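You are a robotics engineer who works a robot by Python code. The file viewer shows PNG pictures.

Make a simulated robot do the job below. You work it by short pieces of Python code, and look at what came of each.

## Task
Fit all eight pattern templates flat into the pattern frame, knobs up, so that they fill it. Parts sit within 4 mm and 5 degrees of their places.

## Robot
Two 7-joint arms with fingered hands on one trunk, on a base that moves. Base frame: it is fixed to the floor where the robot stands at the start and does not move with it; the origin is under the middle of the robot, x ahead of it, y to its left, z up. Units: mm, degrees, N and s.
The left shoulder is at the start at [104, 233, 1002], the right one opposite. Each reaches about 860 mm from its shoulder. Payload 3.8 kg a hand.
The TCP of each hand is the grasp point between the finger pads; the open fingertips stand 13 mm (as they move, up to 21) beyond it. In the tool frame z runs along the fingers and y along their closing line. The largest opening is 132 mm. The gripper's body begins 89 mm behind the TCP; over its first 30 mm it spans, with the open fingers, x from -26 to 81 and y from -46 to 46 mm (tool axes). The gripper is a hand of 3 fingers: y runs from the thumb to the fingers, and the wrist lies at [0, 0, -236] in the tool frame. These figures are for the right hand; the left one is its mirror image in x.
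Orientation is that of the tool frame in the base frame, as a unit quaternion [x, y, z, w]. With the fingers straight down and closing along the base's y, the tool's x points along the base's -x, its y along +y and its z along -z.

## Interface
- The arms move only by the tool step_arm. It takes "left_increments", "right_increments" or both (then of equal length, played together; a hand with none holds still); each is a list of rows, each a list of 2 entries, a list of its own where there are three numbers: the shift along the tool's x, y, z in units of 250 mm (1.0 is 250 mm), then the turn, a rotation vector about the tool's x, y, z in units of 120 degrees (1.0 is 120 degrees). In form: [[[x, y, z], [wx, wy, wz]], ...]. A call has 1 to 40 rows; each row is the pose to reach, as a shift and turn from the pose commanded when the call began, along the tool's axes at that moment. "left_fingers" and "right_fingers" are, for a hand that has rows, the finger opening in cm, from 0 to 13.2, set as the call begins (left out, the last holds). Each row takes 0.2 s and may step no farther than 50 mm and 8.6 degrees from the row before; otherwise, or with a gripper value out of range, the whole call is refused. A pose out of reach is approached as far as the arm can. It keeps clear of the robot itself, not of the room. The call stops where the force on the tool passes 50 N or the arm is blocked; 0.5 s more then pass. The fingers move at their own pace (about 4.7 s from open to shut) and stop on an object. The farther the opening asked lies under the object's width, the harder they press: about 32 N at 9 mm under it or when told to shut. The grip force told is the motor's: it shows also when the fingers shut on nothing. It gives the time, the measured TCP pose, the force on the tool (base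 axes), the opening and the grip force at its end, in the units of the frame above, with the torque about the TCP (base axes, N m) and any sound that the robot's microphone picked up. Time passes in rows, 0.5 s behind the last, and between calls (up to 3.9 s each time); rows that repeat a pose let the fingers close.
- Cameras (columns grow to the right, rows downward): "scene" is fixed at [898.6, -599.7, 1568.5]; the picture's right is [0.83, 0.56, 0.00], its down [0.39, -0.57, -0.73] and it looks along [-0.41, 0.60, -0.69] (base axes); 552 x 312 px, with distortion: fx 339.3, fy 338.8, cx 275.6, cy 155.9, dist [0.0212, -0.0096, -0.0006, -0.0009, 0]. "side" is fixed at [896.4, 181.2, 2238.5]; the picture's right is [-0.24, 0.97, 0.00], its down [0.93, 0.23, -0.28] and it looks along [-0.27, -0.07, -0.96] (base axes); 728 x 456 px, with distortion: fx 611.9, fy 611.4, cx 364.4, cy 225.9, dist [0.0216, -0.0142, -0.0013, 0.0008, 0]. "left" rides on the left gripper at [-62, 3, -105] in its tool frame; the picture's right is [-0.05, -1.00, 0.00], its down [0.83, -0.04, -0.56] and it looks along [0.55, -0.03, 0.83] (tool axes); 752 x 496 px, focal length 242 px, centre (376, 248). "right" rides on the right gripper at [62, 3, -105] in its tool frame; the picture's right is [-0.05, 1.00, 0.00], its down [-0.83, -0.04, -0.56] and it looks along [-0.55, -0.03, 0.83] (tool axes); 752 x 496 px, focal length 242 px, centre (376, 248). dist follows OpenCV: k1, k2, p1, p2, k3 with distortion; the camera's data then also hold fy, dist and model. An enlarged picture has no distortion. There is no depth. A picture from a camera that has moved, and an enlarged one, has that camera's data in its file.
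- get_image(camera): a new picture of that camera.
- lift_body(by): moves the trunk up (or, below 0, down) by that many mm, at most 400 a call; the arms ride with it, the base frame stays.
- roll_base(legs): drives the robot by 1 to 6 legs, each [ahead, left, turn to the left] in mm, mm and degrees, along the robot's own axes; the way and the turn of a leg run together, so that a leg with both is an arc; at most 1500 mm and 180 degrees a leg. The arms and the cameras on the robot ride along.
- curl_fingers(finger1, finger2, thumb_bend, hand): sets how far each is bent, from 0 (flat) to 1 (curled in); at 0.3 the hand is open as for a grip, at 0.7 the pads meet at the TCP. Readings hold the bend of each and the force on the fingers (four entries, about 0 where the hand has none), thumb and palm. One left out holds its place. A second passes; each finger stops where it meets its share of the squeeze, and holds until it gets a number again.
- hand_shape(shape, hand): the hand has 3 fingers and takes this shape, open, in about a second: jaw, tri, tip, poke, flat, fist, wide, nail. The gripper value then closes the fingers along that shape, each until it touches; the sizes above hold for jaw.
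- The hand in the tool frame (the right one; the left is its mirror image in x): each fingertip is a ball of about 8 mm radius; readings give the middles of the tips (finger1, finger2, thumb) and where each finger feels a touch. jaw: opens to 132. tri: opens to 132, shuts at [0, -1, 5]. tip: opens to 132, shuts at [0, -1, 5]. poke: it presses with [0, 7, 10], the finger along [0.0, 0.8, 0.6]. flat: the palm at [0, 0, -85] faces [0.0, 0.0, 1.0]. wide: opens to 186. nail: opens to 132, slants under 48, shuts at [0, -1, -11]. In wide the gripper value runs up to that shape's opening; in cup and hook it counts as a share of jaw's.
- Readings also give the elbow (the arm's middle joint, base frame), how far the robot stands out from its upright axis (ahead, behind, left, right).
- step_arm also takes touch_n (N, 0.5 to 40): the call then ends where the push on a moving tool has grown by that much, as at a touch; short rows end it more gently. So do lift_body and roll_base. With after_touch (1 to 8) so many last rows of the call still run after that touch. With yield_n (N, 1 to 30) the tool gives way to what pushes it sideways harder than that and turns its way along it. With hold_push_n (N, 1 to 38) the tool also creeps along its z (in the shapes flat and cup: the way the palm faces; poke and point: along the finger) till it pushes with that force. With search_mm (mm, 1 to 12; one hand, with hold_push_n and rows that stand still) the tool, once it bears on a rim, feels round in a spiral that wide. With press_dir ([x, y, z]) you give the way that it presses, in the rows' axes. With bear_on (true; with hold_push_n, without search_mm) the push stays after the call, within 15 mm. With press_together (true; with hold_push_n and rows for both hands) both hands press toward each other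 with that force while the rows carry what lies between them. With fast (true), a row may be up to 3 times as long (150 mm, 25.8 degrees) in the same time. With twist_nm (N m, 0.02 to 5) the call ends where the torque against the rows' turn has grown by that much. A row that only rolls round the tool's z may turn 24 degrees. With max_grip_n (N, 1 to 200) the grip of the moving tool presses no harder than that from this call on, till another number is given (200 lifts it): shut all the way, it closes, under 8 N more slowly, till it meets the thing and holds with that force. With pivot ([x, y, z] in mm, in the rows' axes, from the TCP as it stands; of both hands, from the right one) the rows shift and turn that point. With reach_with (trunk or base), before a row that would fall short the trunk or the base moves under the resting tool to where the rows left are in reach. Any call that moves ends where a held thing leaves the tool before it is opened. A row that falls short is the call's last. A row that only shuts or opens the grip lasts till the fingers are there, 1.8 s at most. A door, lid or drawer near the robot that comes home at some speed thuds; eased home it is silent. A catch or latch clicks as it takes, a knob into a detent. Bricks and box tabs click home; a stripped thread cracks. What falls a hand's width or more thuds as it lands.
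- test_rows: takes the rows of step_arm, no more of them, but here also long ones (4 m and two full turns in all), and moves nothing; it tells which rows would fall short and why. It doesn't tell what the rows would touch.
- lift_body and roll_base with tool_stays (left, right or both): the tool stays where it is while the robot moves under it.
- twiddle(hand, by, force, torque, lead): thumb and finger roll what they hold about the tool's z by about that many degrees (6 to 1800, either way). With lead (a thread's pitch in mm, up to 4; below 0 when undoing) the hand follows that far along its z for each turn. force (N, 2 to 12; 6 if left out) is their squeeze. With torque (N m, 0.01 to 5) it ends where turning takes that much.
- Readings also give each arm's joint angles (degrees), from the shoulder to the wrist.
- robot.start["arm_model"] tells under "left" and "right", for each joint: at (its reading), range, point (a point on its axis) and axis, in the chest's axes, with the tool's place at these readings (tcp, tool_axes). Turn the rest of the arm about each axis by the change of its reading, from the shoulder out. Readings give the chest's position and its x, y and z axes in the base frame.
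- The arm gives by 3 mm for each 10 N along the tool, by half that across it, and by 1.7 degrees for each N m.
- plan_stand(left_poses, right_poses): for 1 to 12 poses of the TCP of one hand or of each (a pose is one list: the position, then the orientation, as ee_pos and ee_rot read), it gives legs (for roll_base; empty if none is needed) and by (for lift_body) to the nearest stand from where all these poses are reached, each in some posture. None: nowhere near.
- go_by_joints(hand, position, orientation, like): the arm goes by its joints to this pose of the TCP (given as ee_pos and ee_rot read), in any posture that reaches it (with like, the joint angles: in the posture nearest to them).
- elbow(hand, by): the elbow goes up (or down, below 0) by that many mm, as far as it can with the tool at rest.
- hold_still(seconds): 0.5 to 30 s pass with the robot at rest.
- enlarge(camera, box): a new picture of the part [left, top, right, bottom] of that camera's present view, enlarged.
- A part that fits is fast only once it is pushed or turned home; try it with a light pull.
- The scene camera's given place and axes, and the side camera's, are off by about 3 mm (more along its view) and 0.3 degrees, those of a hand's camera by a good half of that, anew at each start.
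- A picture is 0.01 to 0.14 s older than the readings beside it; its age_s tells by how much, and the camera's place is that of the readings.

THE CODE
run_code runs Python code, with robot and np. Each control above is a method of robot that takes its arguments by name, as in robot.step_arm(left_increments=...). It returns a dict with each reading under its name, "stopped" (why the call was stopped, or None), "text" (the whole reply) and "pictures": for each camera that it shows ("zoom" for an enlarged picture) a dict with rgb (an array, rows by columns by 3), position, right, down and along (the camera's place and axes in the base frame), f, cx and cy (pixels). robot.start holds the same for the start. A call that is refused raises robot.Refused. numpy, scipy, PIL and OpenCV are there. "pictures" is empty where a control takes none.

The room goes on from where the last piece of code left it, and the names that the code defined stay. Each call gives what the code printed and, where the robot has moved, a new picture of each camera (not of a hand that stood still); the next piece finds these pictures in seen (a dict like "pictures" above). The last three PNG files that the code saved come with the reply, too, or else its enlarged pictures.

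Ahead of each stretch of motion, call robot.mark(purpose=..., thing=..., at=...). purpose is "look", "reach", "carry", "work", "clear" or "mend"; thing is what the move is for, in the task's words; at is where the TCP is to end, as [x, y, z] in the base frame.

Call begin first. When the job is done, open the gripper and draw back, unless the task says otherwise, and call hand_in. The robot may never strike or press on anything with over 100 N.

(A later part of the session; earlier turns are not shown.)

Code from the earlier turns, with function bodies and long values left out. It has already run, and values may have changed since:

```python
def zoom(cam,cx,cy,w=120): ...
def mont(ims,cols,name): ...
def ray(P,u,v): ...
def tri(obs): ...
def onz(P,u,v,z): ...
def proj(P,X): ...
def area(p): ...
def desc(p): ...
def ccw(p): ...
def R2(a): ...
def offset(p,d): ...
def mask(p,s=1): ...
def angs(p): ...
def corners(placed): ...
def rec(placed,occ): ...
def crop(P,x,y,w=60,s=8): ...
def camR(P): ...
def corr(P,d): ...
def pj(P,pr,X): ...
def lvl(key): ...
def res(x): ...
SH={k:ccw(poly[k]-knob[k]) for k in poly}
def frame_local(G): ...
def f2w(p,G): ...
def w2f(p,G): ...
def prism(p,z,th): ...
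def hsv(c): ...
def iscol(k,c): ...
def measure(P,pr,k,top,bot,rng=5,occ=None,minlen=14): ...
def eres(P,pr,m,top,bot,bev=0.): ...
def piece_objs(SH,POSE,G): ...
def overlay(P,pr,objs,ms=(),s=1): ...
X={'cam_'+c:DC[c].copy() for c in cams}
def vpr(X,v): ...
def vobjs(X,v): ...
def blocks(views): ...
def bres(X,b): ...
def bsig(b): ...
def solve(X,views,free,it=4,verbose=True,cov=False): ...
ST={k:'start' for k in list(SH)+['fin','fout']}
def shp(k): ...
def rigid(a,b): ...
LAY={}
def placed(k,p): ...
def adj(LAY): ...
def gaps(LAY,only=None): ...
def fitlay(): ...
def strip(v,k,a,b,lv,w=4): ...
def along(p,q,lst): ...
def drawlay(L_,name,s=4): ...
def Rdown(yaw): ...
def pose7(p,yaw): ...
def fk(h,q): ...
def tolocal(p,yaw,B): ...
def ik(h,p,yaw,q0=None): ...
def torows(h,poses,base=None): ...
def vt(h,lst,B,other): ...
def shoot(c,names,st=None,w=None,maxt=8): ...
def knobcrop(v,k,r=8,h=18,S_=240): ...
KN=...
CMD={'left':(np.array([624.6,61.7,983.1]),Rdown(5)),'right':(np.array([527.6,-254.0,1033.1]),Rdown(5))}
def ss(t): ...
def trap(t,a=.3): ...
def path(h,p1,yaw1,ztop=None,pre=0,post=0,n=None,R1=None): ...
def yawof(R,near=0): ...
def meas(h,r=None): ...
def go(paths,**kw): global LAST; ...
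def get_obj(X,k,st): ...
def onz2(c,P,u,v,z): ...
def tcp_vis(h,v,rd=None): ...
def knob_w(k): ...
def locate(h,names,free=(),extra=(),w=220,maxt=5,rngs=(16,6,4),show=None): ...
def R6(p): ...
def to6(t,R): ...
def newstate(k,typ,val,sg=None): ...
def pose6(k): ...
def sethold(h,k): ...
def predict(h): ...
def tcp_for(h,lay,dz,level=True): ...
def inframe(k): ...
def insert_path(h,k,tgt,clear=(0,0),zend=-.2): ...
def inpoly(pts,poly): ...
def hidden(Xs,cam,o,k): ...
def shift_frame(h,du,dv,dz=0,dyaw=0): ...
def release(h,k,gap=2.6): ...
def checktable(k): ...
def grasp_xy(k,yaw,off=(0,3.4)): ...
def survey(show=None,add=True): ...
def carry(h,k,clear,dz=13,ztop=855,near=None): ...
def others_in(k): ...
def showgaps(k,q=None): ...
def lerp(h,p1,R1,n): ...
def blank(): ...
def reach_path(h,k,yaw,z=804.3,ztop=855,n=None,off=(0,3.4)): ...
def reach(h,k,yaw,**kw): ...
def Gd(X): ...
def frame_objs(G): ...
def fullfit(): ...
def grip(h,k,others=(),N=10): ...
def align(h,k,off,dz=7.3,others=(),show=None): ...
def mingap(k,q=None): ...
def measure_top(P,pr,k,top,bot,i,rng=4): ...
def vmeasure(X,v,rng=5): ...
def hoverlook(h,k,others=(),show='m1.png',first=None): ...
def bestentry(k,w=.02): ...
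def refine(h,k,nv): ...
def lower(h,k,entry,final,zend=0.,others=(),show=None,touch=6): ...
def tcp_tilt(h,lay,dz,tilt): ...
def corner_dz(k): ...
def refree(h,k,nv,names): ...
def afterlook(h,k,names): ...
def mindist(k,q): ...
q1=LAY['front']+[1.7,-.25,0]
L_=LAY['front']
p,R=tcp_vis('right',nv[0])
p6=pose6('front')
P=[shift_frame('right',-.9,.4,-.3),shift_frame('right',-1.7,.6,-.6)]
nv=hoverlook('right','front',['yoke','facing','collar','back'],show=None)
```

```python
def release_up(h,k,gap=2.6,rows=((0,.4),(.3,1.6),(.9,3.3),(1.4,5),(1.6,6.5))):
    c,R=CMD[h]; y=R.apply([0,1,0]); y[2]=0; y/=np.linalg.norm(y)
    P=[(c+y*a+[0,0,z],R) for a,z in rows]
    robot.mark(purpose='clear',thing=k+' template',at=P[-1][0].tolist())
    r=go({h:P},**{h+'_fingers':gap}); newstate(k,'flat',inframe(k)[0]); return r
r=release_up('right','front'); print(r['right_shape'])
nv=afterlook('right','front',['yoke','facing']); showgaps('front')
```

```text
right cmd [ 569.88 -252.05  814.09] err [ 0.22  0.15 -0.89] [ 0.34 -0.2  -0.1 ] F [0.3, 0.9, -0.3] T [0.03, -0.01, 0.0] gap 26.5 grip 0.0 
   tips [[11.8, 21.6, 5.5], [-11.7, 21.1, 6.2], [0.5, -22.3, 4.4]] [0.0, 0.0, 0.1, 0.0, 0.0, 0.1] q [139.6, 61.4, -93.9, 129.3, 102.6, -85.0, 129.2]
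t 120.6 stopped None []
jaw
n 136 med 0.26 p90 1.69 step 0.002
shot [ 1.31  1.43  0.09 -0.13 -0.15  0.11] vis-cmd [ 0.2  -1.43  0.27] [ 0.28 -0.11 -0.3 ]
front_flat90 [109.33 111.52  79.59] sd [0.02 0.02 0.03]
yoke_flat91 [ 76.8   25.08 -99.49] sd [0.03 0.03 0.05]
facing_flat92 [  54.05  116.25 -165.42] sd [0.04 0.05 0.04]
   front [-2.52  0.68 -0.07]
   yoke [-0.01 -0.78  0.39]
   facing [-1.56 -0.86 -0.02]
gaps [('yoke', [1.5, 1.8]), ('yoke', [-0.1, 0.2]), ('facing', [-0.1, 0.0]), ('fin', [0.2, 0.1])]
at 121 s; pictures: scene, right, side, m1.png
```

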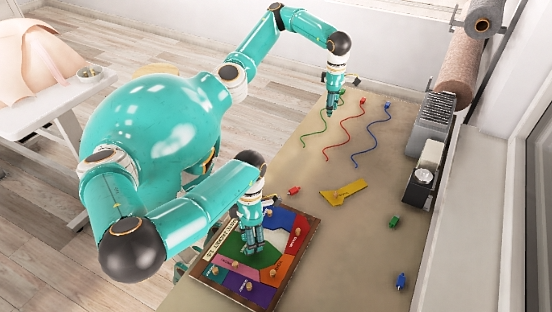

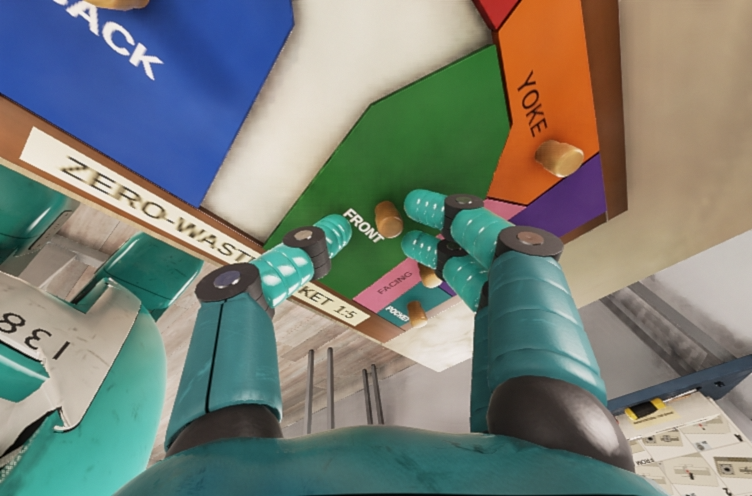

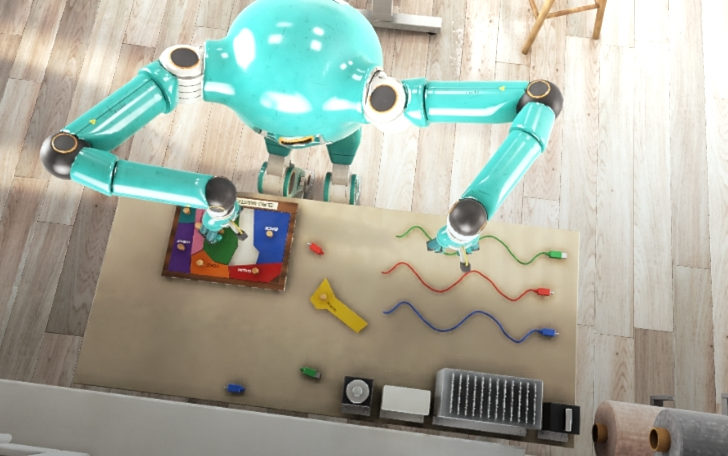

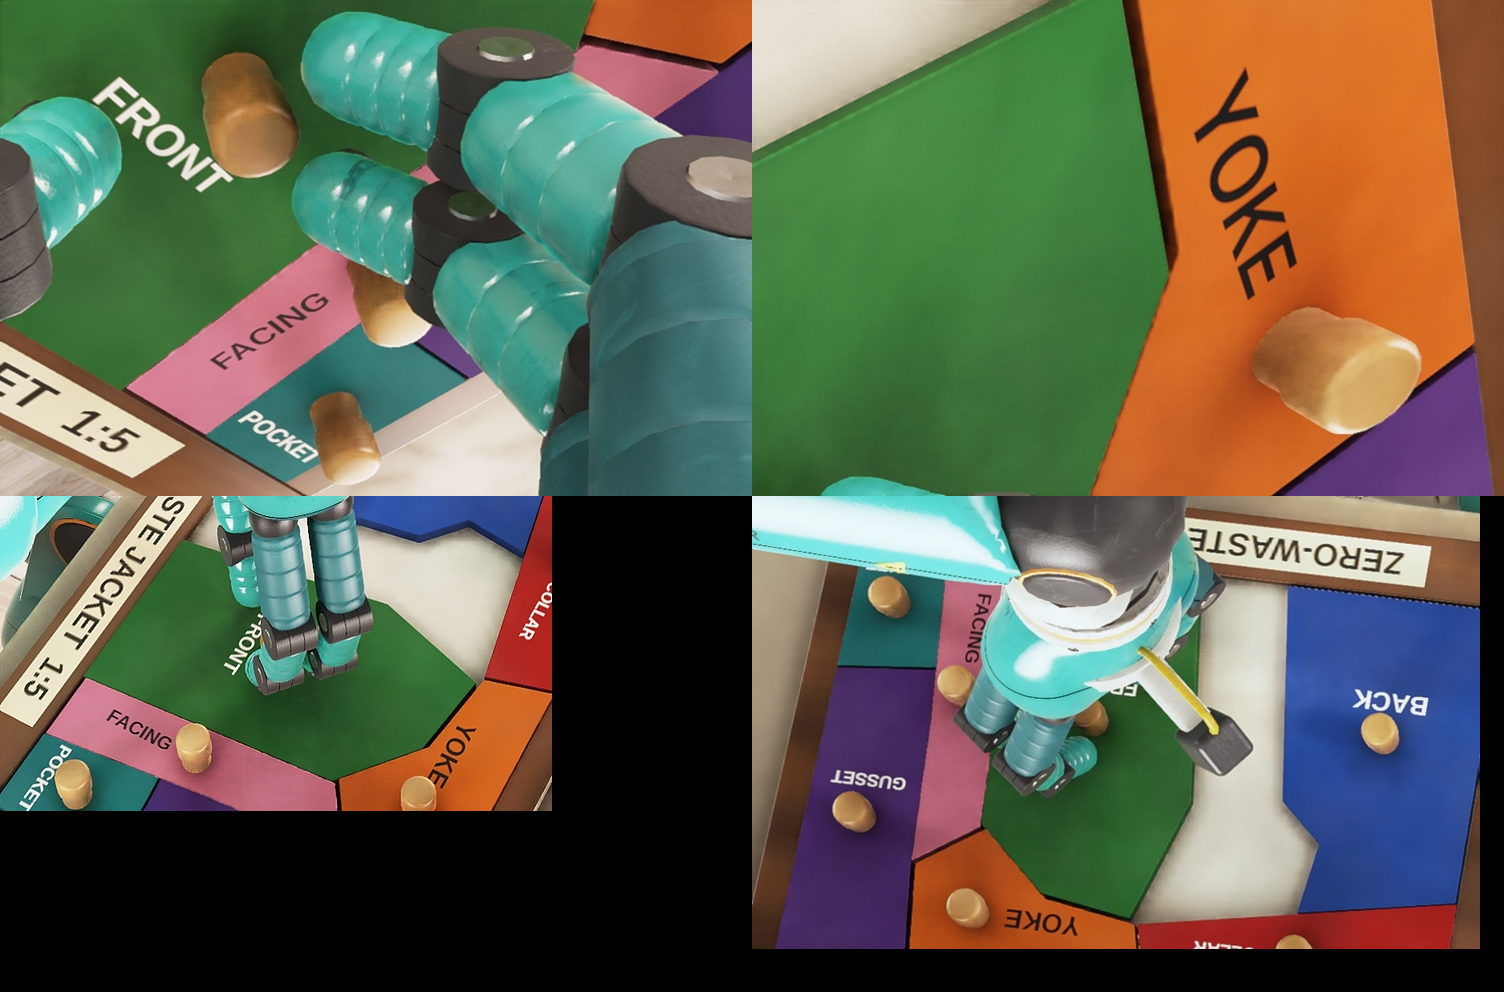

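```python
assert checktable('sleeve')
CMD['right']=(CMD['right'][0]+[-.8,-1.,-.4],CMD['right'][1])
r=reach('right','sleeve',-60,z=803.4,ztop=850,n=11)
nvs=survey(add=False); blank()
nv,p,R=locate('right',['sleeve','fout'],maxt=6)
print('knob in tool',R.inv().apply(np.r_[knob_w('sleeve'),X['T'][0]]-p))
d=bestentry('sleeve'); print(mindist('sleeve',LAY['sleeve']+d))
```

```text
sleeve edges 14 moved [-0.11  0.05 -0.  ]
right cmd [671.61  24.56 803.4 ] err [1.09 1.34 1.3 ] [-0.16 -0.04  0.16] F [0.2, 0.0, 0.3] T [0.02, -0.01, 0.03] gap 26.3 grip 0.1 
   tips [[11.8, 21.2, 4.6], [-11.5, 21.1, 4.9], [0.5, -22.3, 4.4]] [0.0, 0.1, 0.0, 0.0, 0.0, 0.0] q [134.1, 16.9, -84.6, 63.2, 102.7, -86.3, 49.2]
t 124.3 stopped None []
n 174 med 0.23 p90 0.94 step 0.012
frame res 36 0.26
  front [-2.63  0.52 -0.05] sd [0.04 0.04 0.06]
  collar [ 0.44 -0.32  0.18] sd [0.1  0.05 0.06]
  yoke [-0.7   0.01  1.  ] sd [0.05 0.05 0.08]
  facing [-1.62 -1.3   0.03] sd [0.05 0.09 0.07]
  back [-0.07 -0.37  0.01] sd [0.05 0.07 0.06]
  pocket [-0.5  -0.68 -0.03] sd [0.06 0.08 0.2 ]
  gusset [-0.88  0.08 -0.11] sd [0.03 0.07 0.04]
n 72 med 0.92 p90 2.52 step 0.005
shot [-0.45  1.   -0.11 -0.13  0.14  0.12] vis-cmd [1.42 0.38 2.09] [-0.19 -0.26  0.13]
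knob in tool [ 0.47  1.94 19.45]
best entry [-1.45 -0.36  0.09]
gaps [('front', [1.8, 1.6]), ('front', [2.3, 2.2]), ('back', [2.1, 2.2]), ('back', [1.7, 1.7]), ('back', [2.1, 2.3]), ('collar', [1.2, 1.2]), ('fin', [1.3, 1.2])]
{'front': 1.56, 'collar': 1.16, 'yoke': 0.16, 'back': 1.71, 'wall': 1.18}
at 124 s; pictures: scene, right, side, b.png
```

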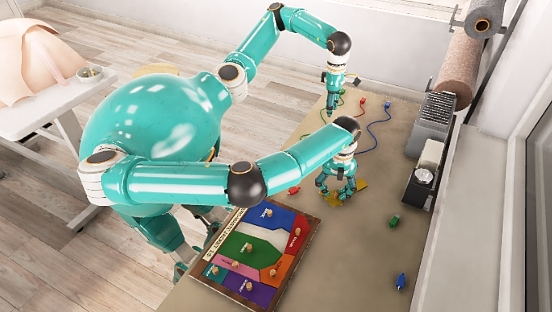

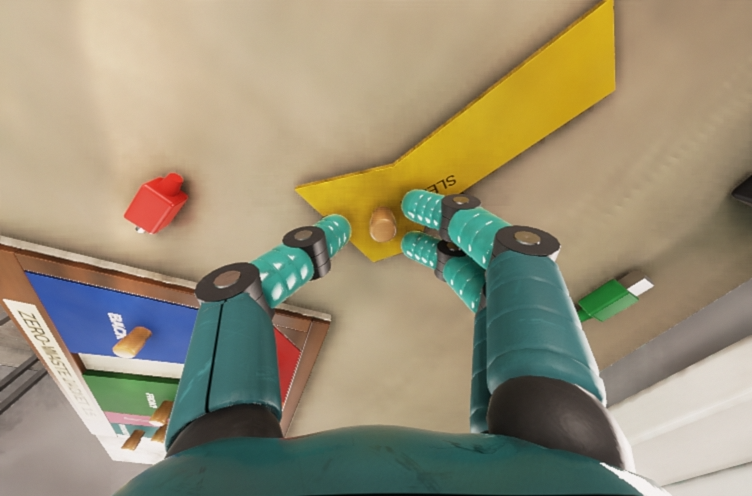

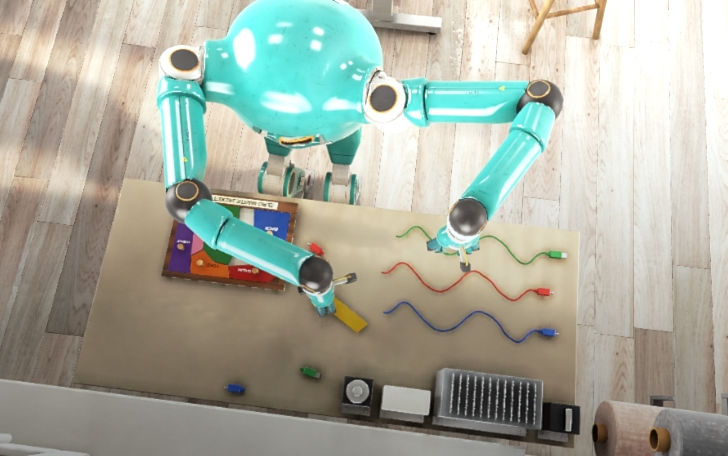

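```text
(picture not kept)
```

```python
a=zoom('scene',278,262,50); b=zoom('side',230,262,60); mont([a['rgb'],b['rgb']],2,'m2.png')
c,R=CMD['right']
P=[(c+[-.4,0,-1.2],R),(c+[-.7,0,-1.9],R)]+[(c+[-.7,0,-1.9],R)]*4
robot.mark(purpose='reach',thing='sleeve template',at=P[-1][0].tolist())
r=go({'right':P},right_fingers=0,max_grip_n=9)
key=newstate('sleeve','free',pose6('sleeve')); nv,p,R=locate('right',['sleeve','fout'],free=[key],maxt=5,extra=shoot('side',['sleeve'],maxt=1)+shoot('scene',['sleeve'],maxt=1)); sethold('right','sleeve')
f=r['right_finger forces']; assert min(f[0],f[1])>1.5 and f[4]>3
r=carry('right','sleeve',(-1.6,-.2),dz=27,ztop=872,near=70)
nv=hoverlook('right','sleeve',['front','collar','back','yoke']); print(corner_dz('sleeve'))
```

```text
right cmd [670.91  24.56 801.5 ] err [1.49 1.44 0.7 ] [ 0.  0. -0.] F [0.3, 0.0, 0.2] T [0.02, 0.0, -0.01] gap 4.4 grip 8.9 
   tips [[11.8, 5.6, 4.8], [-12.9, 8.0, 5.4], [-0.6, -11.2, 3.6]] [4.1, 4.6, 0.1, 0.1, 6.4, 0.0] q [133.9, 16.9, -84.7, 63.3, 102.5, -86.1, 49.3]
t 125.8 stopped None ['right_touch: [[6.6, 4.7, 5.5], [-7.0, 5.8, 4.8], [0.1, -4.0, 4.0]]']
n 82 med 0.29 p90 1.84 step 0.002
shot [-0.37  0.82  0.95 -0.04  0.05 -0.02] vis-cmd [1.83 0.19 0.4 ] [-0.02 -0.05  0.04]
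sleeve_free101 [674.03  24.79 786.97   0.36   1.36  -1.47] sd [0.05 0.06 0.08 0.06 0.1  0.03]
right cmd [ 617.86 -185.54  834.04] err [-0.66  1.54  1.06] [ 0.21  0.29 -0.21] F [0.5, -0.2, -0.7] T [0.0, -0.02, -0.01] gap 4.1 grip 5.6 
   tips [[12.4, 7.0, 5.1], [-12.9, 8.0, 5.4], [-0.6, -11.2, 3.6]] [3.4, 5.1, 0.0, 0.1, 5.0, 0.1] q [123.0, 55.5, -71.1, 113.7, 100.4, -93.0, -69.6]
t 132.3 stopped None ['right_touch: [[5.6, 4.6, 4.6], [-7.9, 6.2, 4.5], [0.1, -3.7, 4.7]]']
n 152 med 0.35 p90 1.84 step 0.002
shot [ 1.08 -0.51 -1.55  0.16  0.02  0.04] vis-cmd [-2.29  0.49  1.89] [ 0.08  0.39 -0.23]
sleeve_free102 [ 616.01 -183.45  819.58    0.86   -3.29  128.05] sd [0.04 0.03 0.06 0.08 0.07 0.03]
in frame: off [-0.94 -0.71 -1.72] dz 27.07 tilt [ 0.86 -3.29] hold [-1.38  2.42 14.46]
[28.6 26.9 25.8 20.3 20.  25.8 28.7]
at 132 s; pictures: scene, right, side, m2.png, m1.png
```

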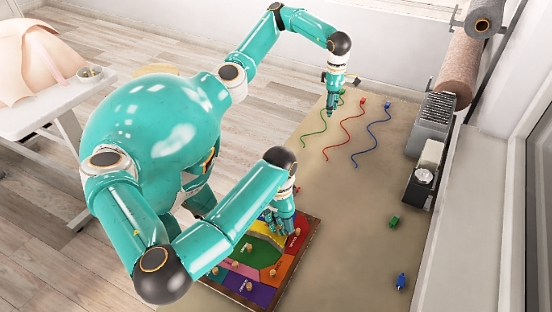

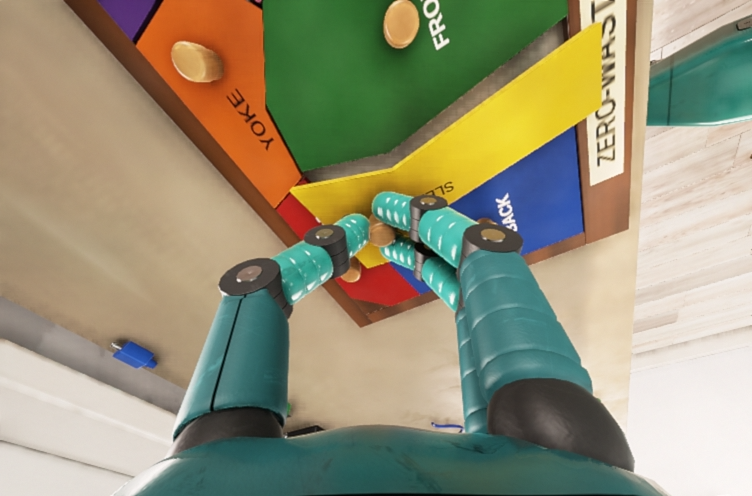

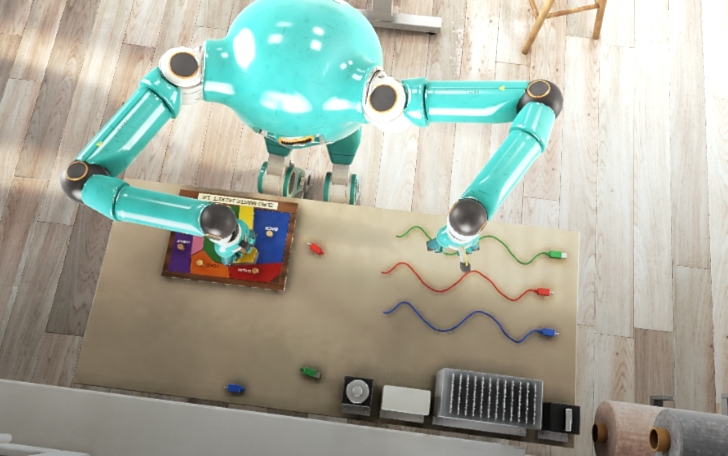

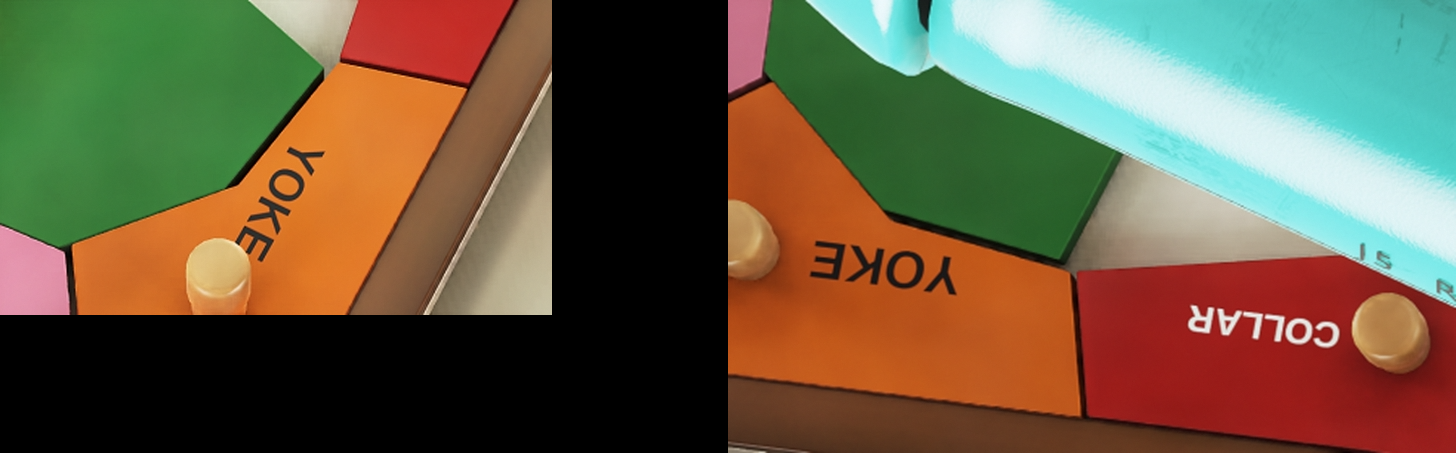

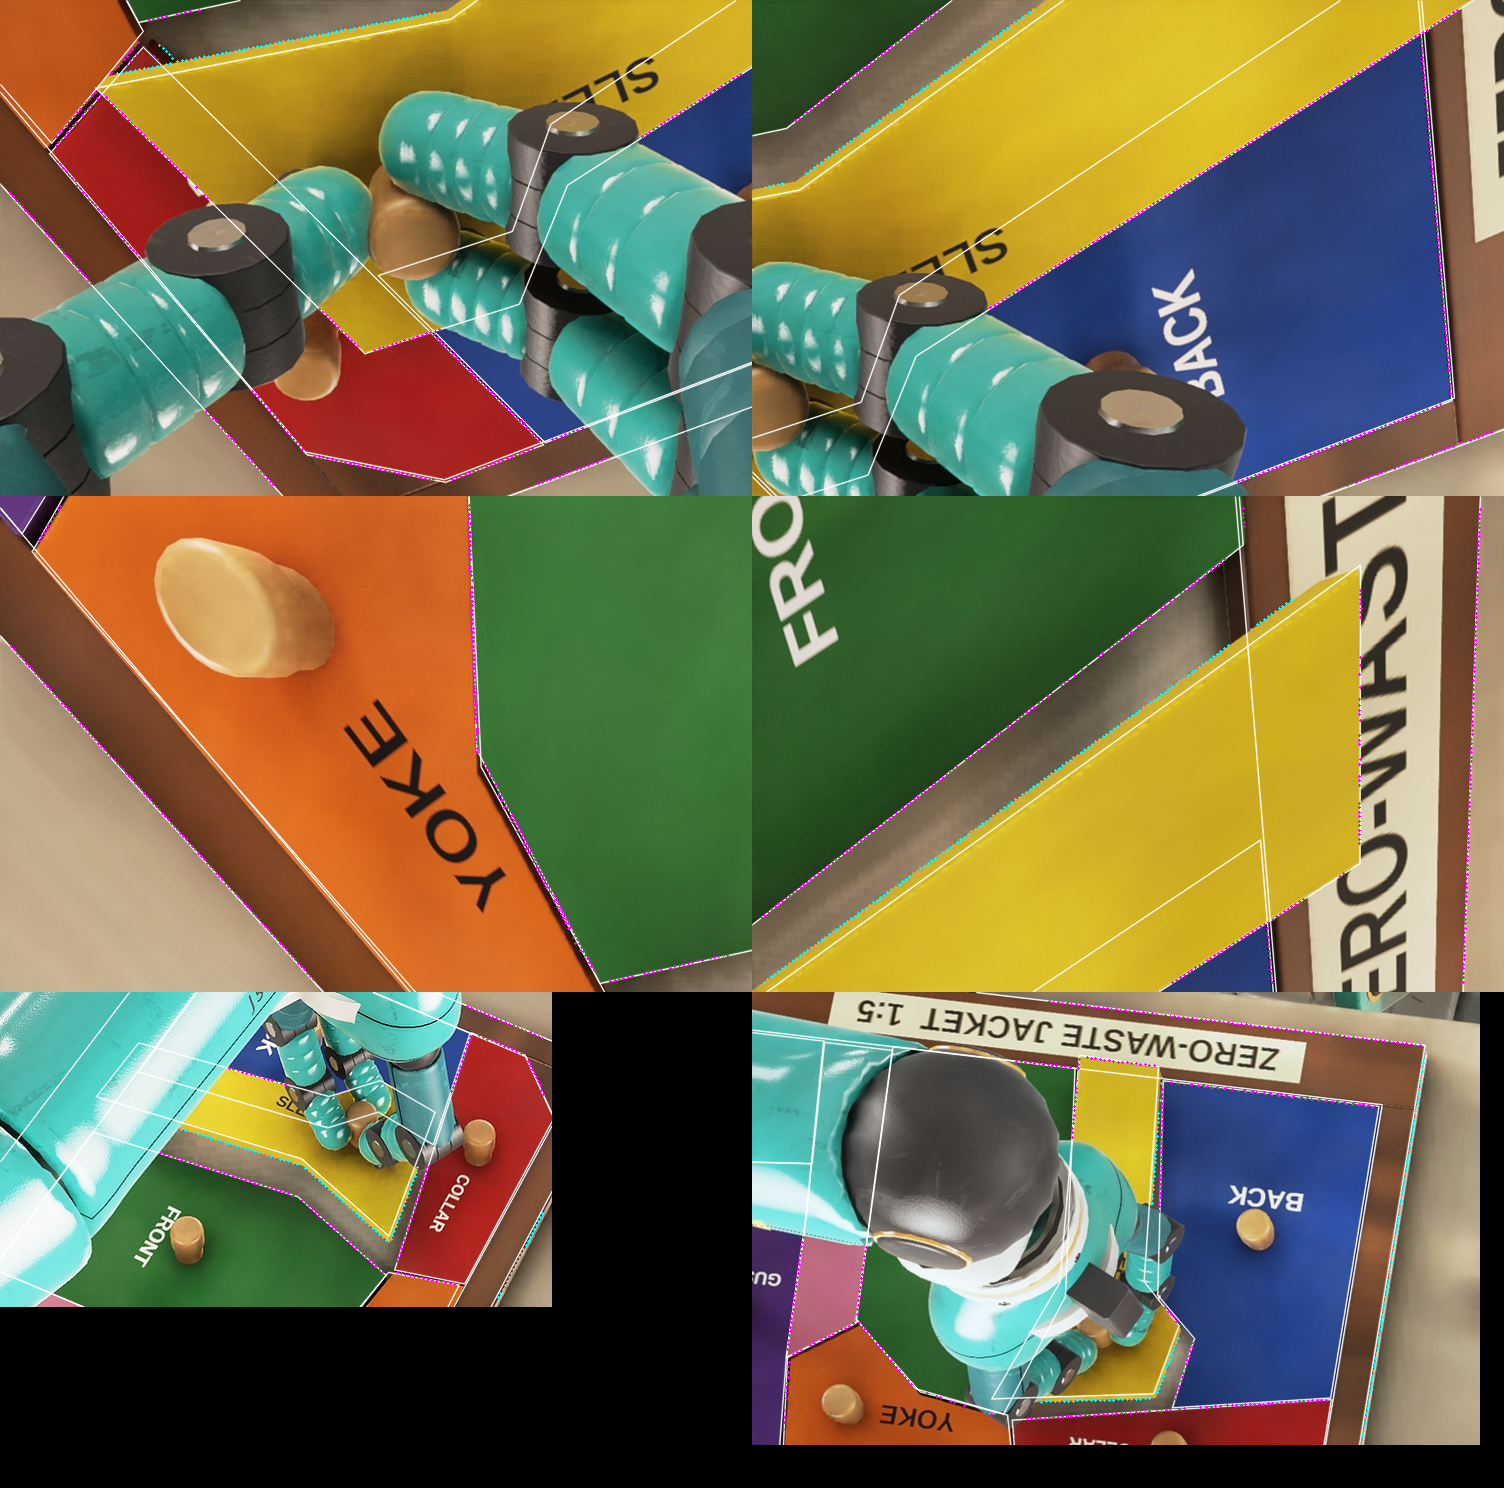

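```python
X[ST['yoke'][1]]=LAY['yoke']+[0,-.8,.3]
NB=['front','collar','back','yoke']
refree('right','sleeve',nv,NB)
d=bestentry('sleeve'); d[0]+=.2; print(d,mindist('sleeve',LAY['sleeve']+d))
q0,dz0,tl0=inframe('sleeve'); q1=LAY['sleeve']+d
P=[tcp_tilt('right',q0+(q1-q0)*s,z,tl0*(1-s)) for s,z in[(.3,25),(.75,20.5),(1,15),(1,10.5),(1,8.3)]]
robot.mark(purpose='carry',thing='sleeve template',at=P[-1][0].tolist())
r=go({'right':P},touch_n=5)
nv=hoverlook('right','sleeve',NB,show=None); refree('right','sleeve',nv,NB); print(mindist('sleeve',inframe('sleeve')[0])); blank()
```

```text
n 186 med 0.27 p90 0.96 step 0.007
   front [-2.62  0.64 -0.12]
   collar [ 0.18 -0.33 -0.08]
   back [-0.1  -0.86 -0.06]
   yoke [-0.1  -0.81  0.43]
refit: off [-1.   -0.84 -1.84] dz 26.83 tilt [ 0.88 -3.34] corners [28.4 26.7 25.6 20.  19.6 25.5 28.4]
gaps [('front', [2.9, 5.9]), ('front', [1.6, 3.2]), ('back', [2.1, 1.3]), ('back', [2.0, 1.2]), ('back', [0.8, -1.9]), ('collar', [1.8, -0.2]), ('fin', [1.7, 0.5])]
best entry [-1.71 -0.35 -0.09]
gaps [('front', [1.6, 1.6]), ('front', [2.0, 2.0]), ('back', [2.4, 2.4]), ('back', [1.5, 1.5]), ('back', [2.2, 2.2]), ('collar', [1.1, 1.1]), ('fin', [1.2, 1.1])]
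[-1.51 -0.35 -0.09] {'front': 1.76, 'collar': 1.05, 'yoke': 0.64, 'back': 1.34, 'wall': 1.05}
right cmd [ 618.34 -185.8   815.41] err [0.36 0.1  0.19] [ 0.06 -0.15 -0.24] F [0.8, 0.0, -1.0] T [0.01, -0.02, -0.01] gap 4.1 grip 6.5 
   tips [[12.4, 7.0, 5.1], [-12.9, 8.0, 5.4], [-0.6, -11.2, 3.6]] [3.5, 5.1, 0.1, 0.1, 5.1, 0.1] q [120.8, 54.1, -72.0, 111.4, 100.4, -93.0, -73.0]
t 133.7 stopped None ['right_touch: [[5.5, 5.3, 4.6], [-6.9, 6.2, 5.1], [0.2, -4.1, 3.9]]']
n 140 med 0.23 p90 1.07 step 0.0
shot [ 2.5  -0.62 -1.62 -0.01 -0.11  0.11] vis-cmd [-2.2  -0.39  1.35] [ 0.05 -0.19 -0.4 ]
sleeve_free107 [ 615.83 -184.42  800.43    0.12   -0.31  129.76] sd [0.04 0.04 0.07 0.08 0.07 0.03]
in frame: off [-1.88 -0.42 -0.01] dz 7.92 tilt [ 0.12 -0.31] hold [-1.09  2.04 15.07]
n 172 med 0.23 p90 1.16 step 0.003
   front [-2.61  0.65 -0.09]
   collar [ 0.24 -0.35 -0.11]
   back [-0.14 -0.87 -0.06]
   yoke [-0.11 -0.8   0.55]
refit: off [-1.85 -0.4   0.  ] dz 7.91 tilt [ 0.13 -0.31] corners [8.1 7.9 7.8 7.2 7.2 7.8 8. ]
gaps [('front', [1.4, 1.2]), ('front', [1.9, 1.8]), ('back', [2.4, 2.5]), ('back', [1.6, 1.6]), ('back', [2.3, 2.5]), ('collar', [1.0, 1.1]), ('fin', [1.3, 1.2])]
{'front': 1.24, 'collar': 1.0, 'yoke': 0.36, 'back': 1.59, 'wall': 1.16}
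at 134 s; pictures: scene, right, side, b.png
```

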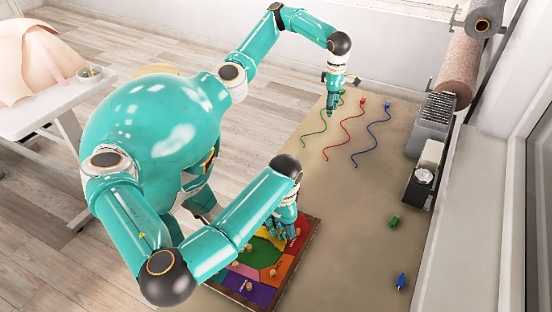

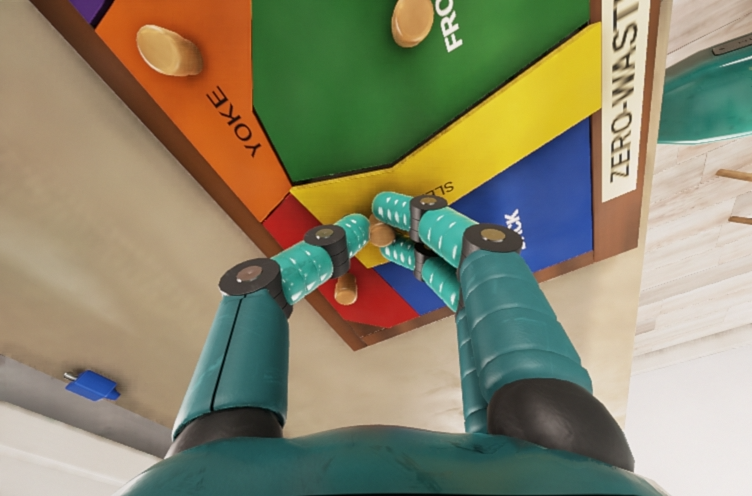

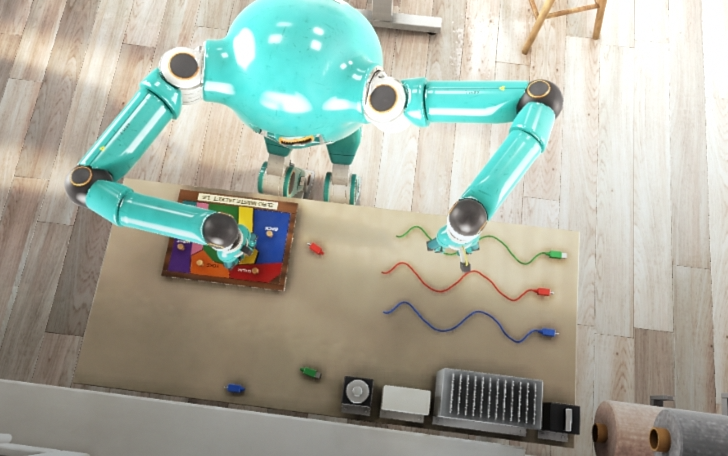

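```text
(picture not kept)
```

```python
L_=LAY['sleeve']; tl=inframe('sleeve')[2]
P=[tcp_tilt('right',L_+o,z,tl) for o,z in[((-1.3,-.25,0),6.8),((-1.2,-.25,0),4.6),((-1.1,-.25,0),2.2),((-.8,-.3,0),.6),((-.7,-.3,0),-.2)]]
robot.mark(purpose='carry',thing='sleeve template',at=P[-1][0].tolist())
r=go({'right':P},touch_n=5)
nv=hoverlook('right','sleeve',NB,show=None); refree('right','sleeve',nv,NB); print(mindist('sleeve',inframe('sleeve')[0]))
mont([v['P']['rgb'] for v in nv[:4]+nv[-2:]],2,'m1.png')
```

```text
right cmd [ 618.11 -184.67  807.3 ] err [ 0.19  0.87 -0.4 ] [ 0.06 -0.15 -0.24] F [0.3, -1.1, 0.8] T [-0.01, -0.03, 0.01] gap 3.6 grip 6.6 
   tips [[12.4, 7.0, 6.2], [-12.9, 8.0, 5.4], [-0.6, -11.2, 3.6]] [3.5, 5.0, 0.0, 0.0, 5.0, 0.0] q [120.0, 53.8, -72.4, 111.6, 99.5, -92.5, -72.7]
t 135.0 stopped None ['right_touch: [[5.7, 5.4, 5.9], [-7.9, 5.3, 4.8], [-0.2, -4.2, 3.8]]']
n 114 med 0.19 p90 1.24 step 0.003
shot [ 1.07 -1.65 -1.22  0.03 -0.04  0.01] vis-cmd [-1.46 -0.77 -0.22] [ 0.02 -0.16 -0.27]
sleeve_free112 [ 614.74 -183.25  792.33    0.2     0.03  129.68] sd [0.05 0.05 0.1  0.09 0.09 0.04]
in frame: off [-0.59  0.53 -0.08] dz -0.19 tilt [0.2  0.03] hold [-0.87  2.88 15.12]
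n 148 med 0.26 p90 1.3 step 0.004
   front [-2.74  0.76 -0.06]
   collar [ 0.02 -0.25 -0.13]
   back [-0.42 -0.83 -0.  ]
   yoke [-0.29 -0.67  0.59]
refit: off [-0.72  0.61 -0.07] dz -0.24 tilt [0.23 0.01] corners [-0.1 -0.1 -0.2 -0.3 -0.4 -0.3 -0.4]
gaps [('front', [2.8, 2.8]), ('front', [2.8, 2.8]), ('back', [1.2, 1.2]), ('back', [-0.0, -0.1]), ('back', [0.7, 0.7]), ('collar', [1.7, 1.8]), ('fin', [0.3, 0.1])]
{'front': 2.76, 'collar': 1.68, 'yoke': 1.47, 'back': -0.1, 'wall': 0.1}
at 135 s; pictures: scene, right, side, m1.png
```

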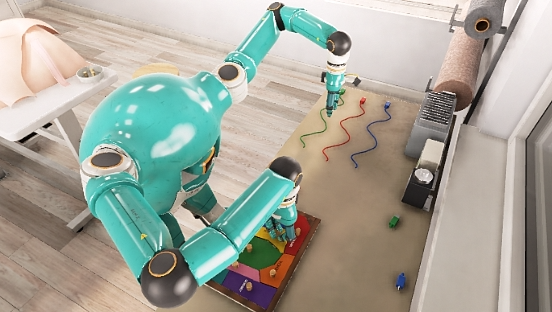

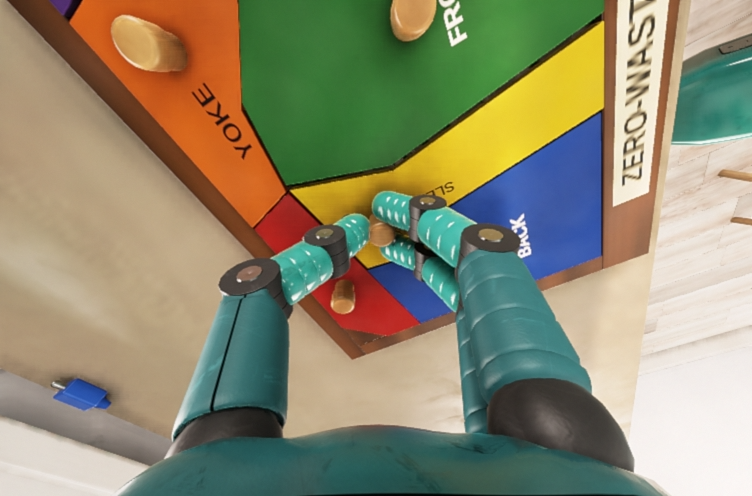

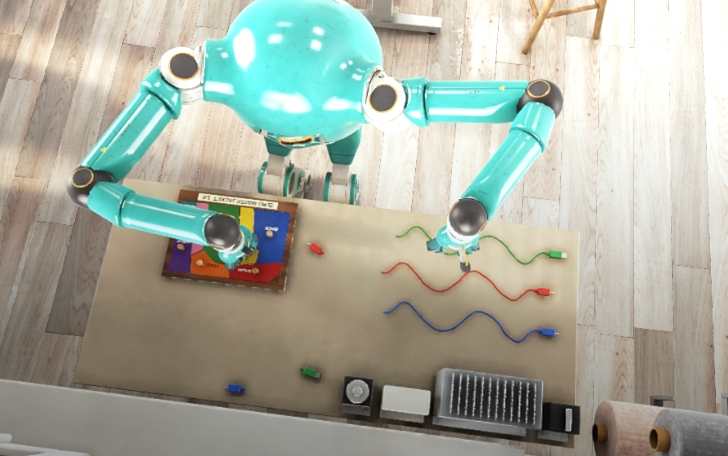

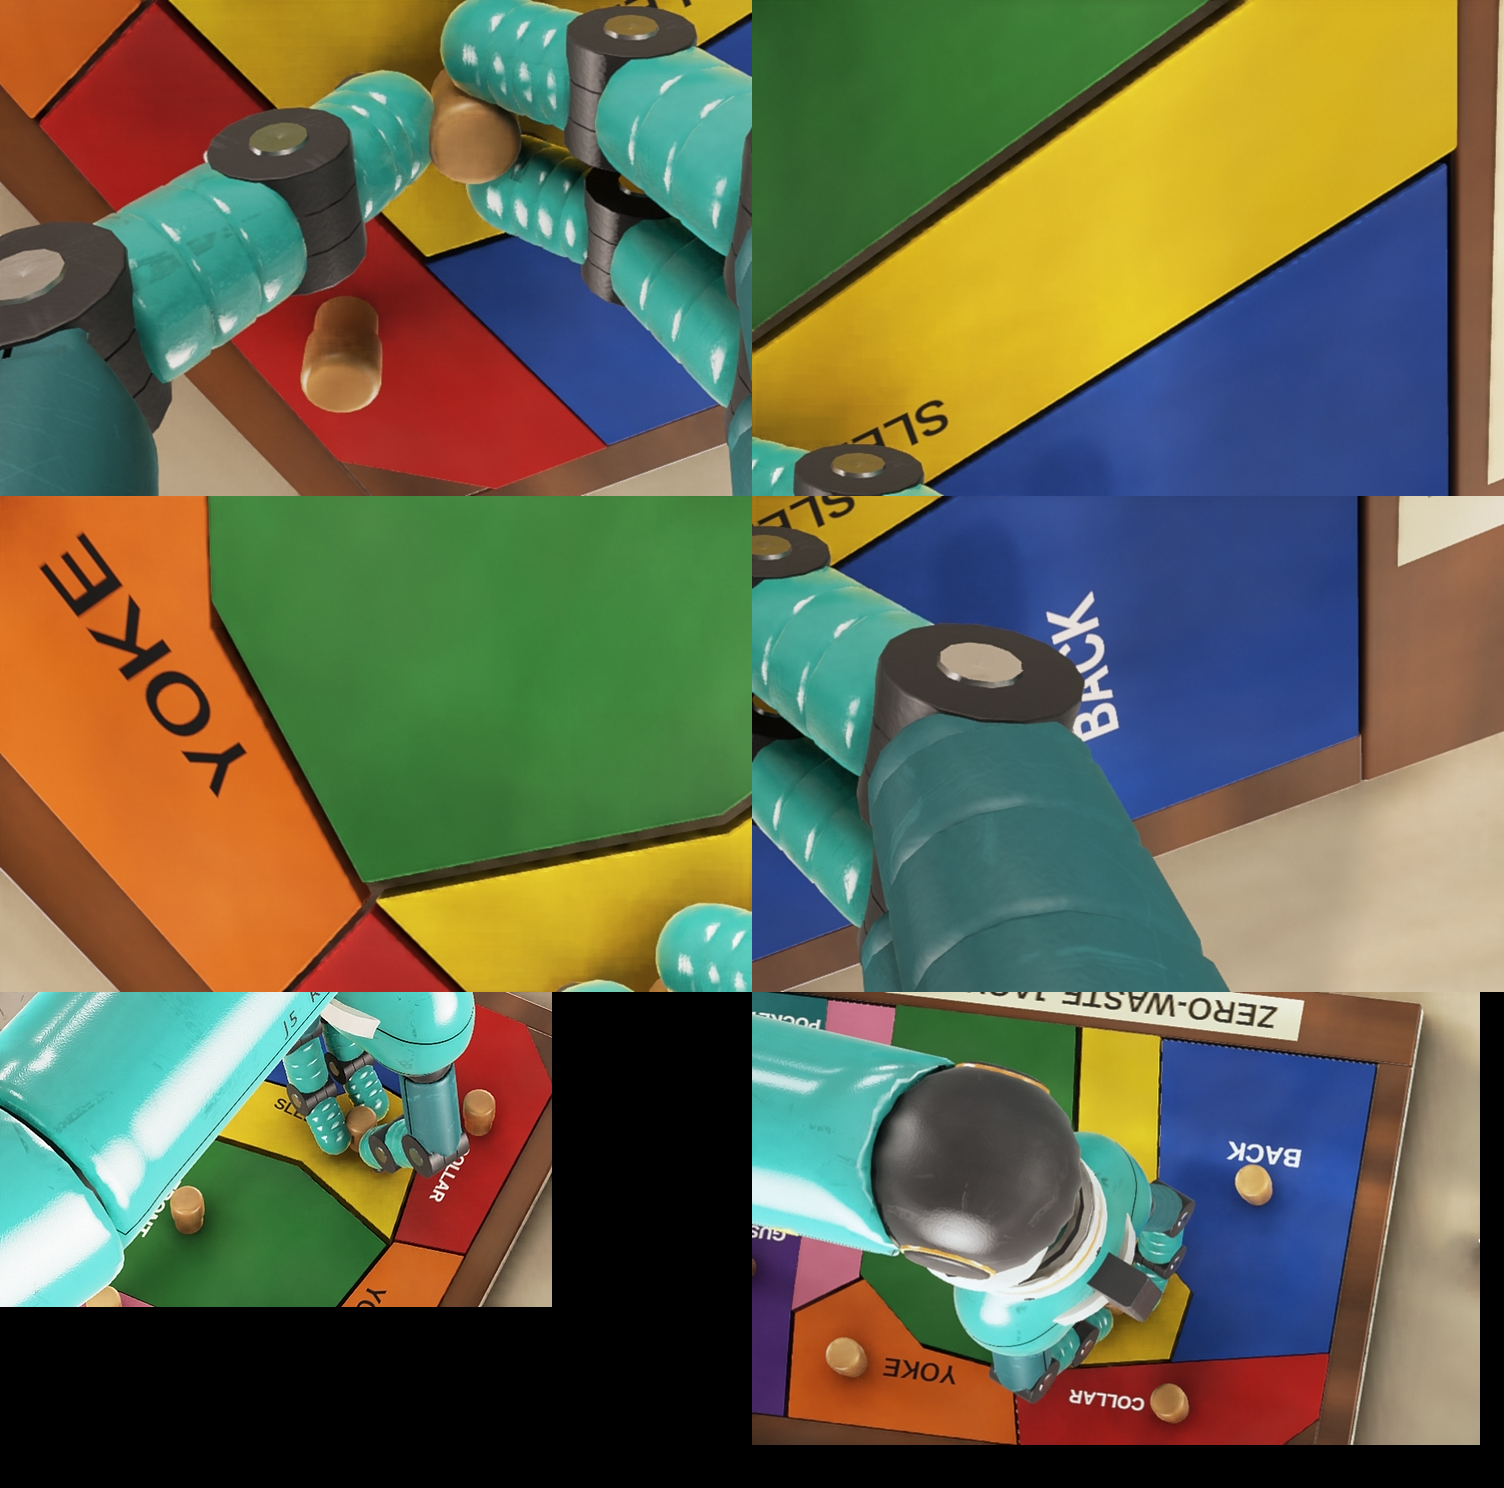

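```python
h='right'; c,R=CMD[h]; y=R.apply([0,1,0]); y[2]=0; y/=np.linalg.norm(y)
P=[(c+y*a+[0,0,z],R) for a,z in((0,.3),(0,1.2),(.3,2.6),(.6,4.5),(.8,8))]
CMD[h]=P[-1]; P2=path(h,[500,-540,900],10,ztop=900,pre=2); CMD[h]=(c,R)
for i,(p,_) in enumerate(P2): p[2]=P[-1][0][2]+(900-P[-1][0][2])*ss((i+1.2)/6)
P+=P2
t=robot.test_rows(right_increments=torows(h,P))['text']; assert t.startswith('every'),t
robot.mark(purpose='clear',thing='sleeve template',at=P[-1][0].tolist())
r=go({h:P},right_fingers=2.8); newstate('sleeve','flat',inframe('sleeve')[0])
nvs=survey(add=False)
for k in SH: print(k,np.linalg.norm((X[ST[k][1]]-LAY[k])[:2]).round(2),mindist(k,X[ST[k][1]]))
# free 6-dof fit for flatness
ST0=dict(ST); keys=[newstate(k,'free',pose6(k)) for k in SH]
for v in nvs: v['st']=dict(ST)
solve(X,nvs,keys)
for k in SH: print(k,'dz',round(inframe(k)[1],2),'corners',corner_dz(k))
ST.update(ST0)
a=zoom('side',230,241,175); b=zoom('scene',257,252,205)
mont([a['rgb'],b['rgb']],2,'m1.png')
mont([zoom('scene',*c,80)['rgb'] for c in[(268,218),(290,240),(232,265),(262,285)]],2,'m2.png')
```

```text
right cmd [ 500. -540.  900.] err [ 0.3  1.4 -0.5] [ 0.02 -0.23  0.1 ] F [0.4, -0.2, -0.1] T [0.01, 0.04, 0.01] gap 27.2 grip 0.0 
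   tips [[11.7, 22.2, 5.5], [-11.0, 22.4, 4.5], [0.3, -23.1, 4.3]] [0.0, 0.1, 0.1, 0.1, 0.0, 0.1] q [119.2, 134.8, -68.5, 135.1, 117.4, -95.0, -64.5]
t 140.2 stopped None []
n 214 med 0.28 p90 0.94 step 0.003
frame res 46 0.2
  front [-2.54  0.48 -0.03] sd [0.04 0.04 0.05]
  sleeve [-0.57 -0.28 -0.06] sd [0.04 0.06 0.05]
  collar [ 0.42  0.24 -0.57] sd [0.12 0.05 0.06]
  yoke [-0.73  0.03  1.08] sd [0.05 0.05 0.07]
  facing [-1.6  -1.23  0.02] sd [0.03 0.07 0.05]
  back [-0.97 -0.41  0.  ] sd [0.05 0.08 0.06]
  pocket [-0.61 -0.54 -0.27] sd [0.05 0.07 0.18]
  gusset [-0.88  0.15 -0.09] sd [0.03 0.05 0.04]
front 2.58 {'sleeve': 2.59, 'collar': 3.85, 'yoke': -0.48, 'facing': -0.03, 'wall': 0.38}
sleeve 0.64 {'front': 2.59, 'collar': -0.16, 'yoke': 0.97, 'back': 0.23, 'wall': 1.01}
collar 0.48 {'front': 3.85, 'sleeve': -0.16, 'yoke': 0.98, 'back': 0.4, 'wall': 0.07}
yoke 0.73 {'front': -0.48, 'sleeve': 0.97, 'collar': 0.98, 'facing': -0.22, 'gusset': 0.4, 'wall': 0.22}
facing 2.02 {'front': -0.03, 'yoke': -0.22, 'pocket': -0.43, 'gusset': -0.21, 'wall': 1.96}
back 1.05 {'sleeve': 0.23, 'collar': 0.4, 'wall': 1.3}
pocket 0.81 {'facing': -0.43, 'gusset': 0.02, 'wall': 0.13}
gusset 0.9 {'yoke': 0.4, 'facing': -0.21, 'pocket': 0.02, 'wall': -0.12}
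n 214 med 0.14 p90 0.49 step 0.071
front dz 0.26 corners [0.2 0.2 0.3 0.3 0.3 0.3]
sleeve dz 0.42 corners [-0.1 -0.3  0.  -0.1  0.7  0.9  1.5]
collar dz 1.93 corners [3.  2.6 1.6 0.6 2. ]
yoke dz -1.58 corners [-3.3 -2.4  2.6  1.8 -0.2 -2.1]
facing dz -0.16 corners [ 0.1 -0.2 -0.5 -0.4  0.1]
back dz 1.36 corners [1.8 1.5 1.4 1.3 0.9 1.3]
pocket dz 0.66 corners [0.6 0.7 0.7 0.6]
gusset dz 0.06 corners [-0.5  0.2  0.3  0.5  0.6  0. ]
at 140 s; pictures: scene, right, side, m1.png, m2.png
```

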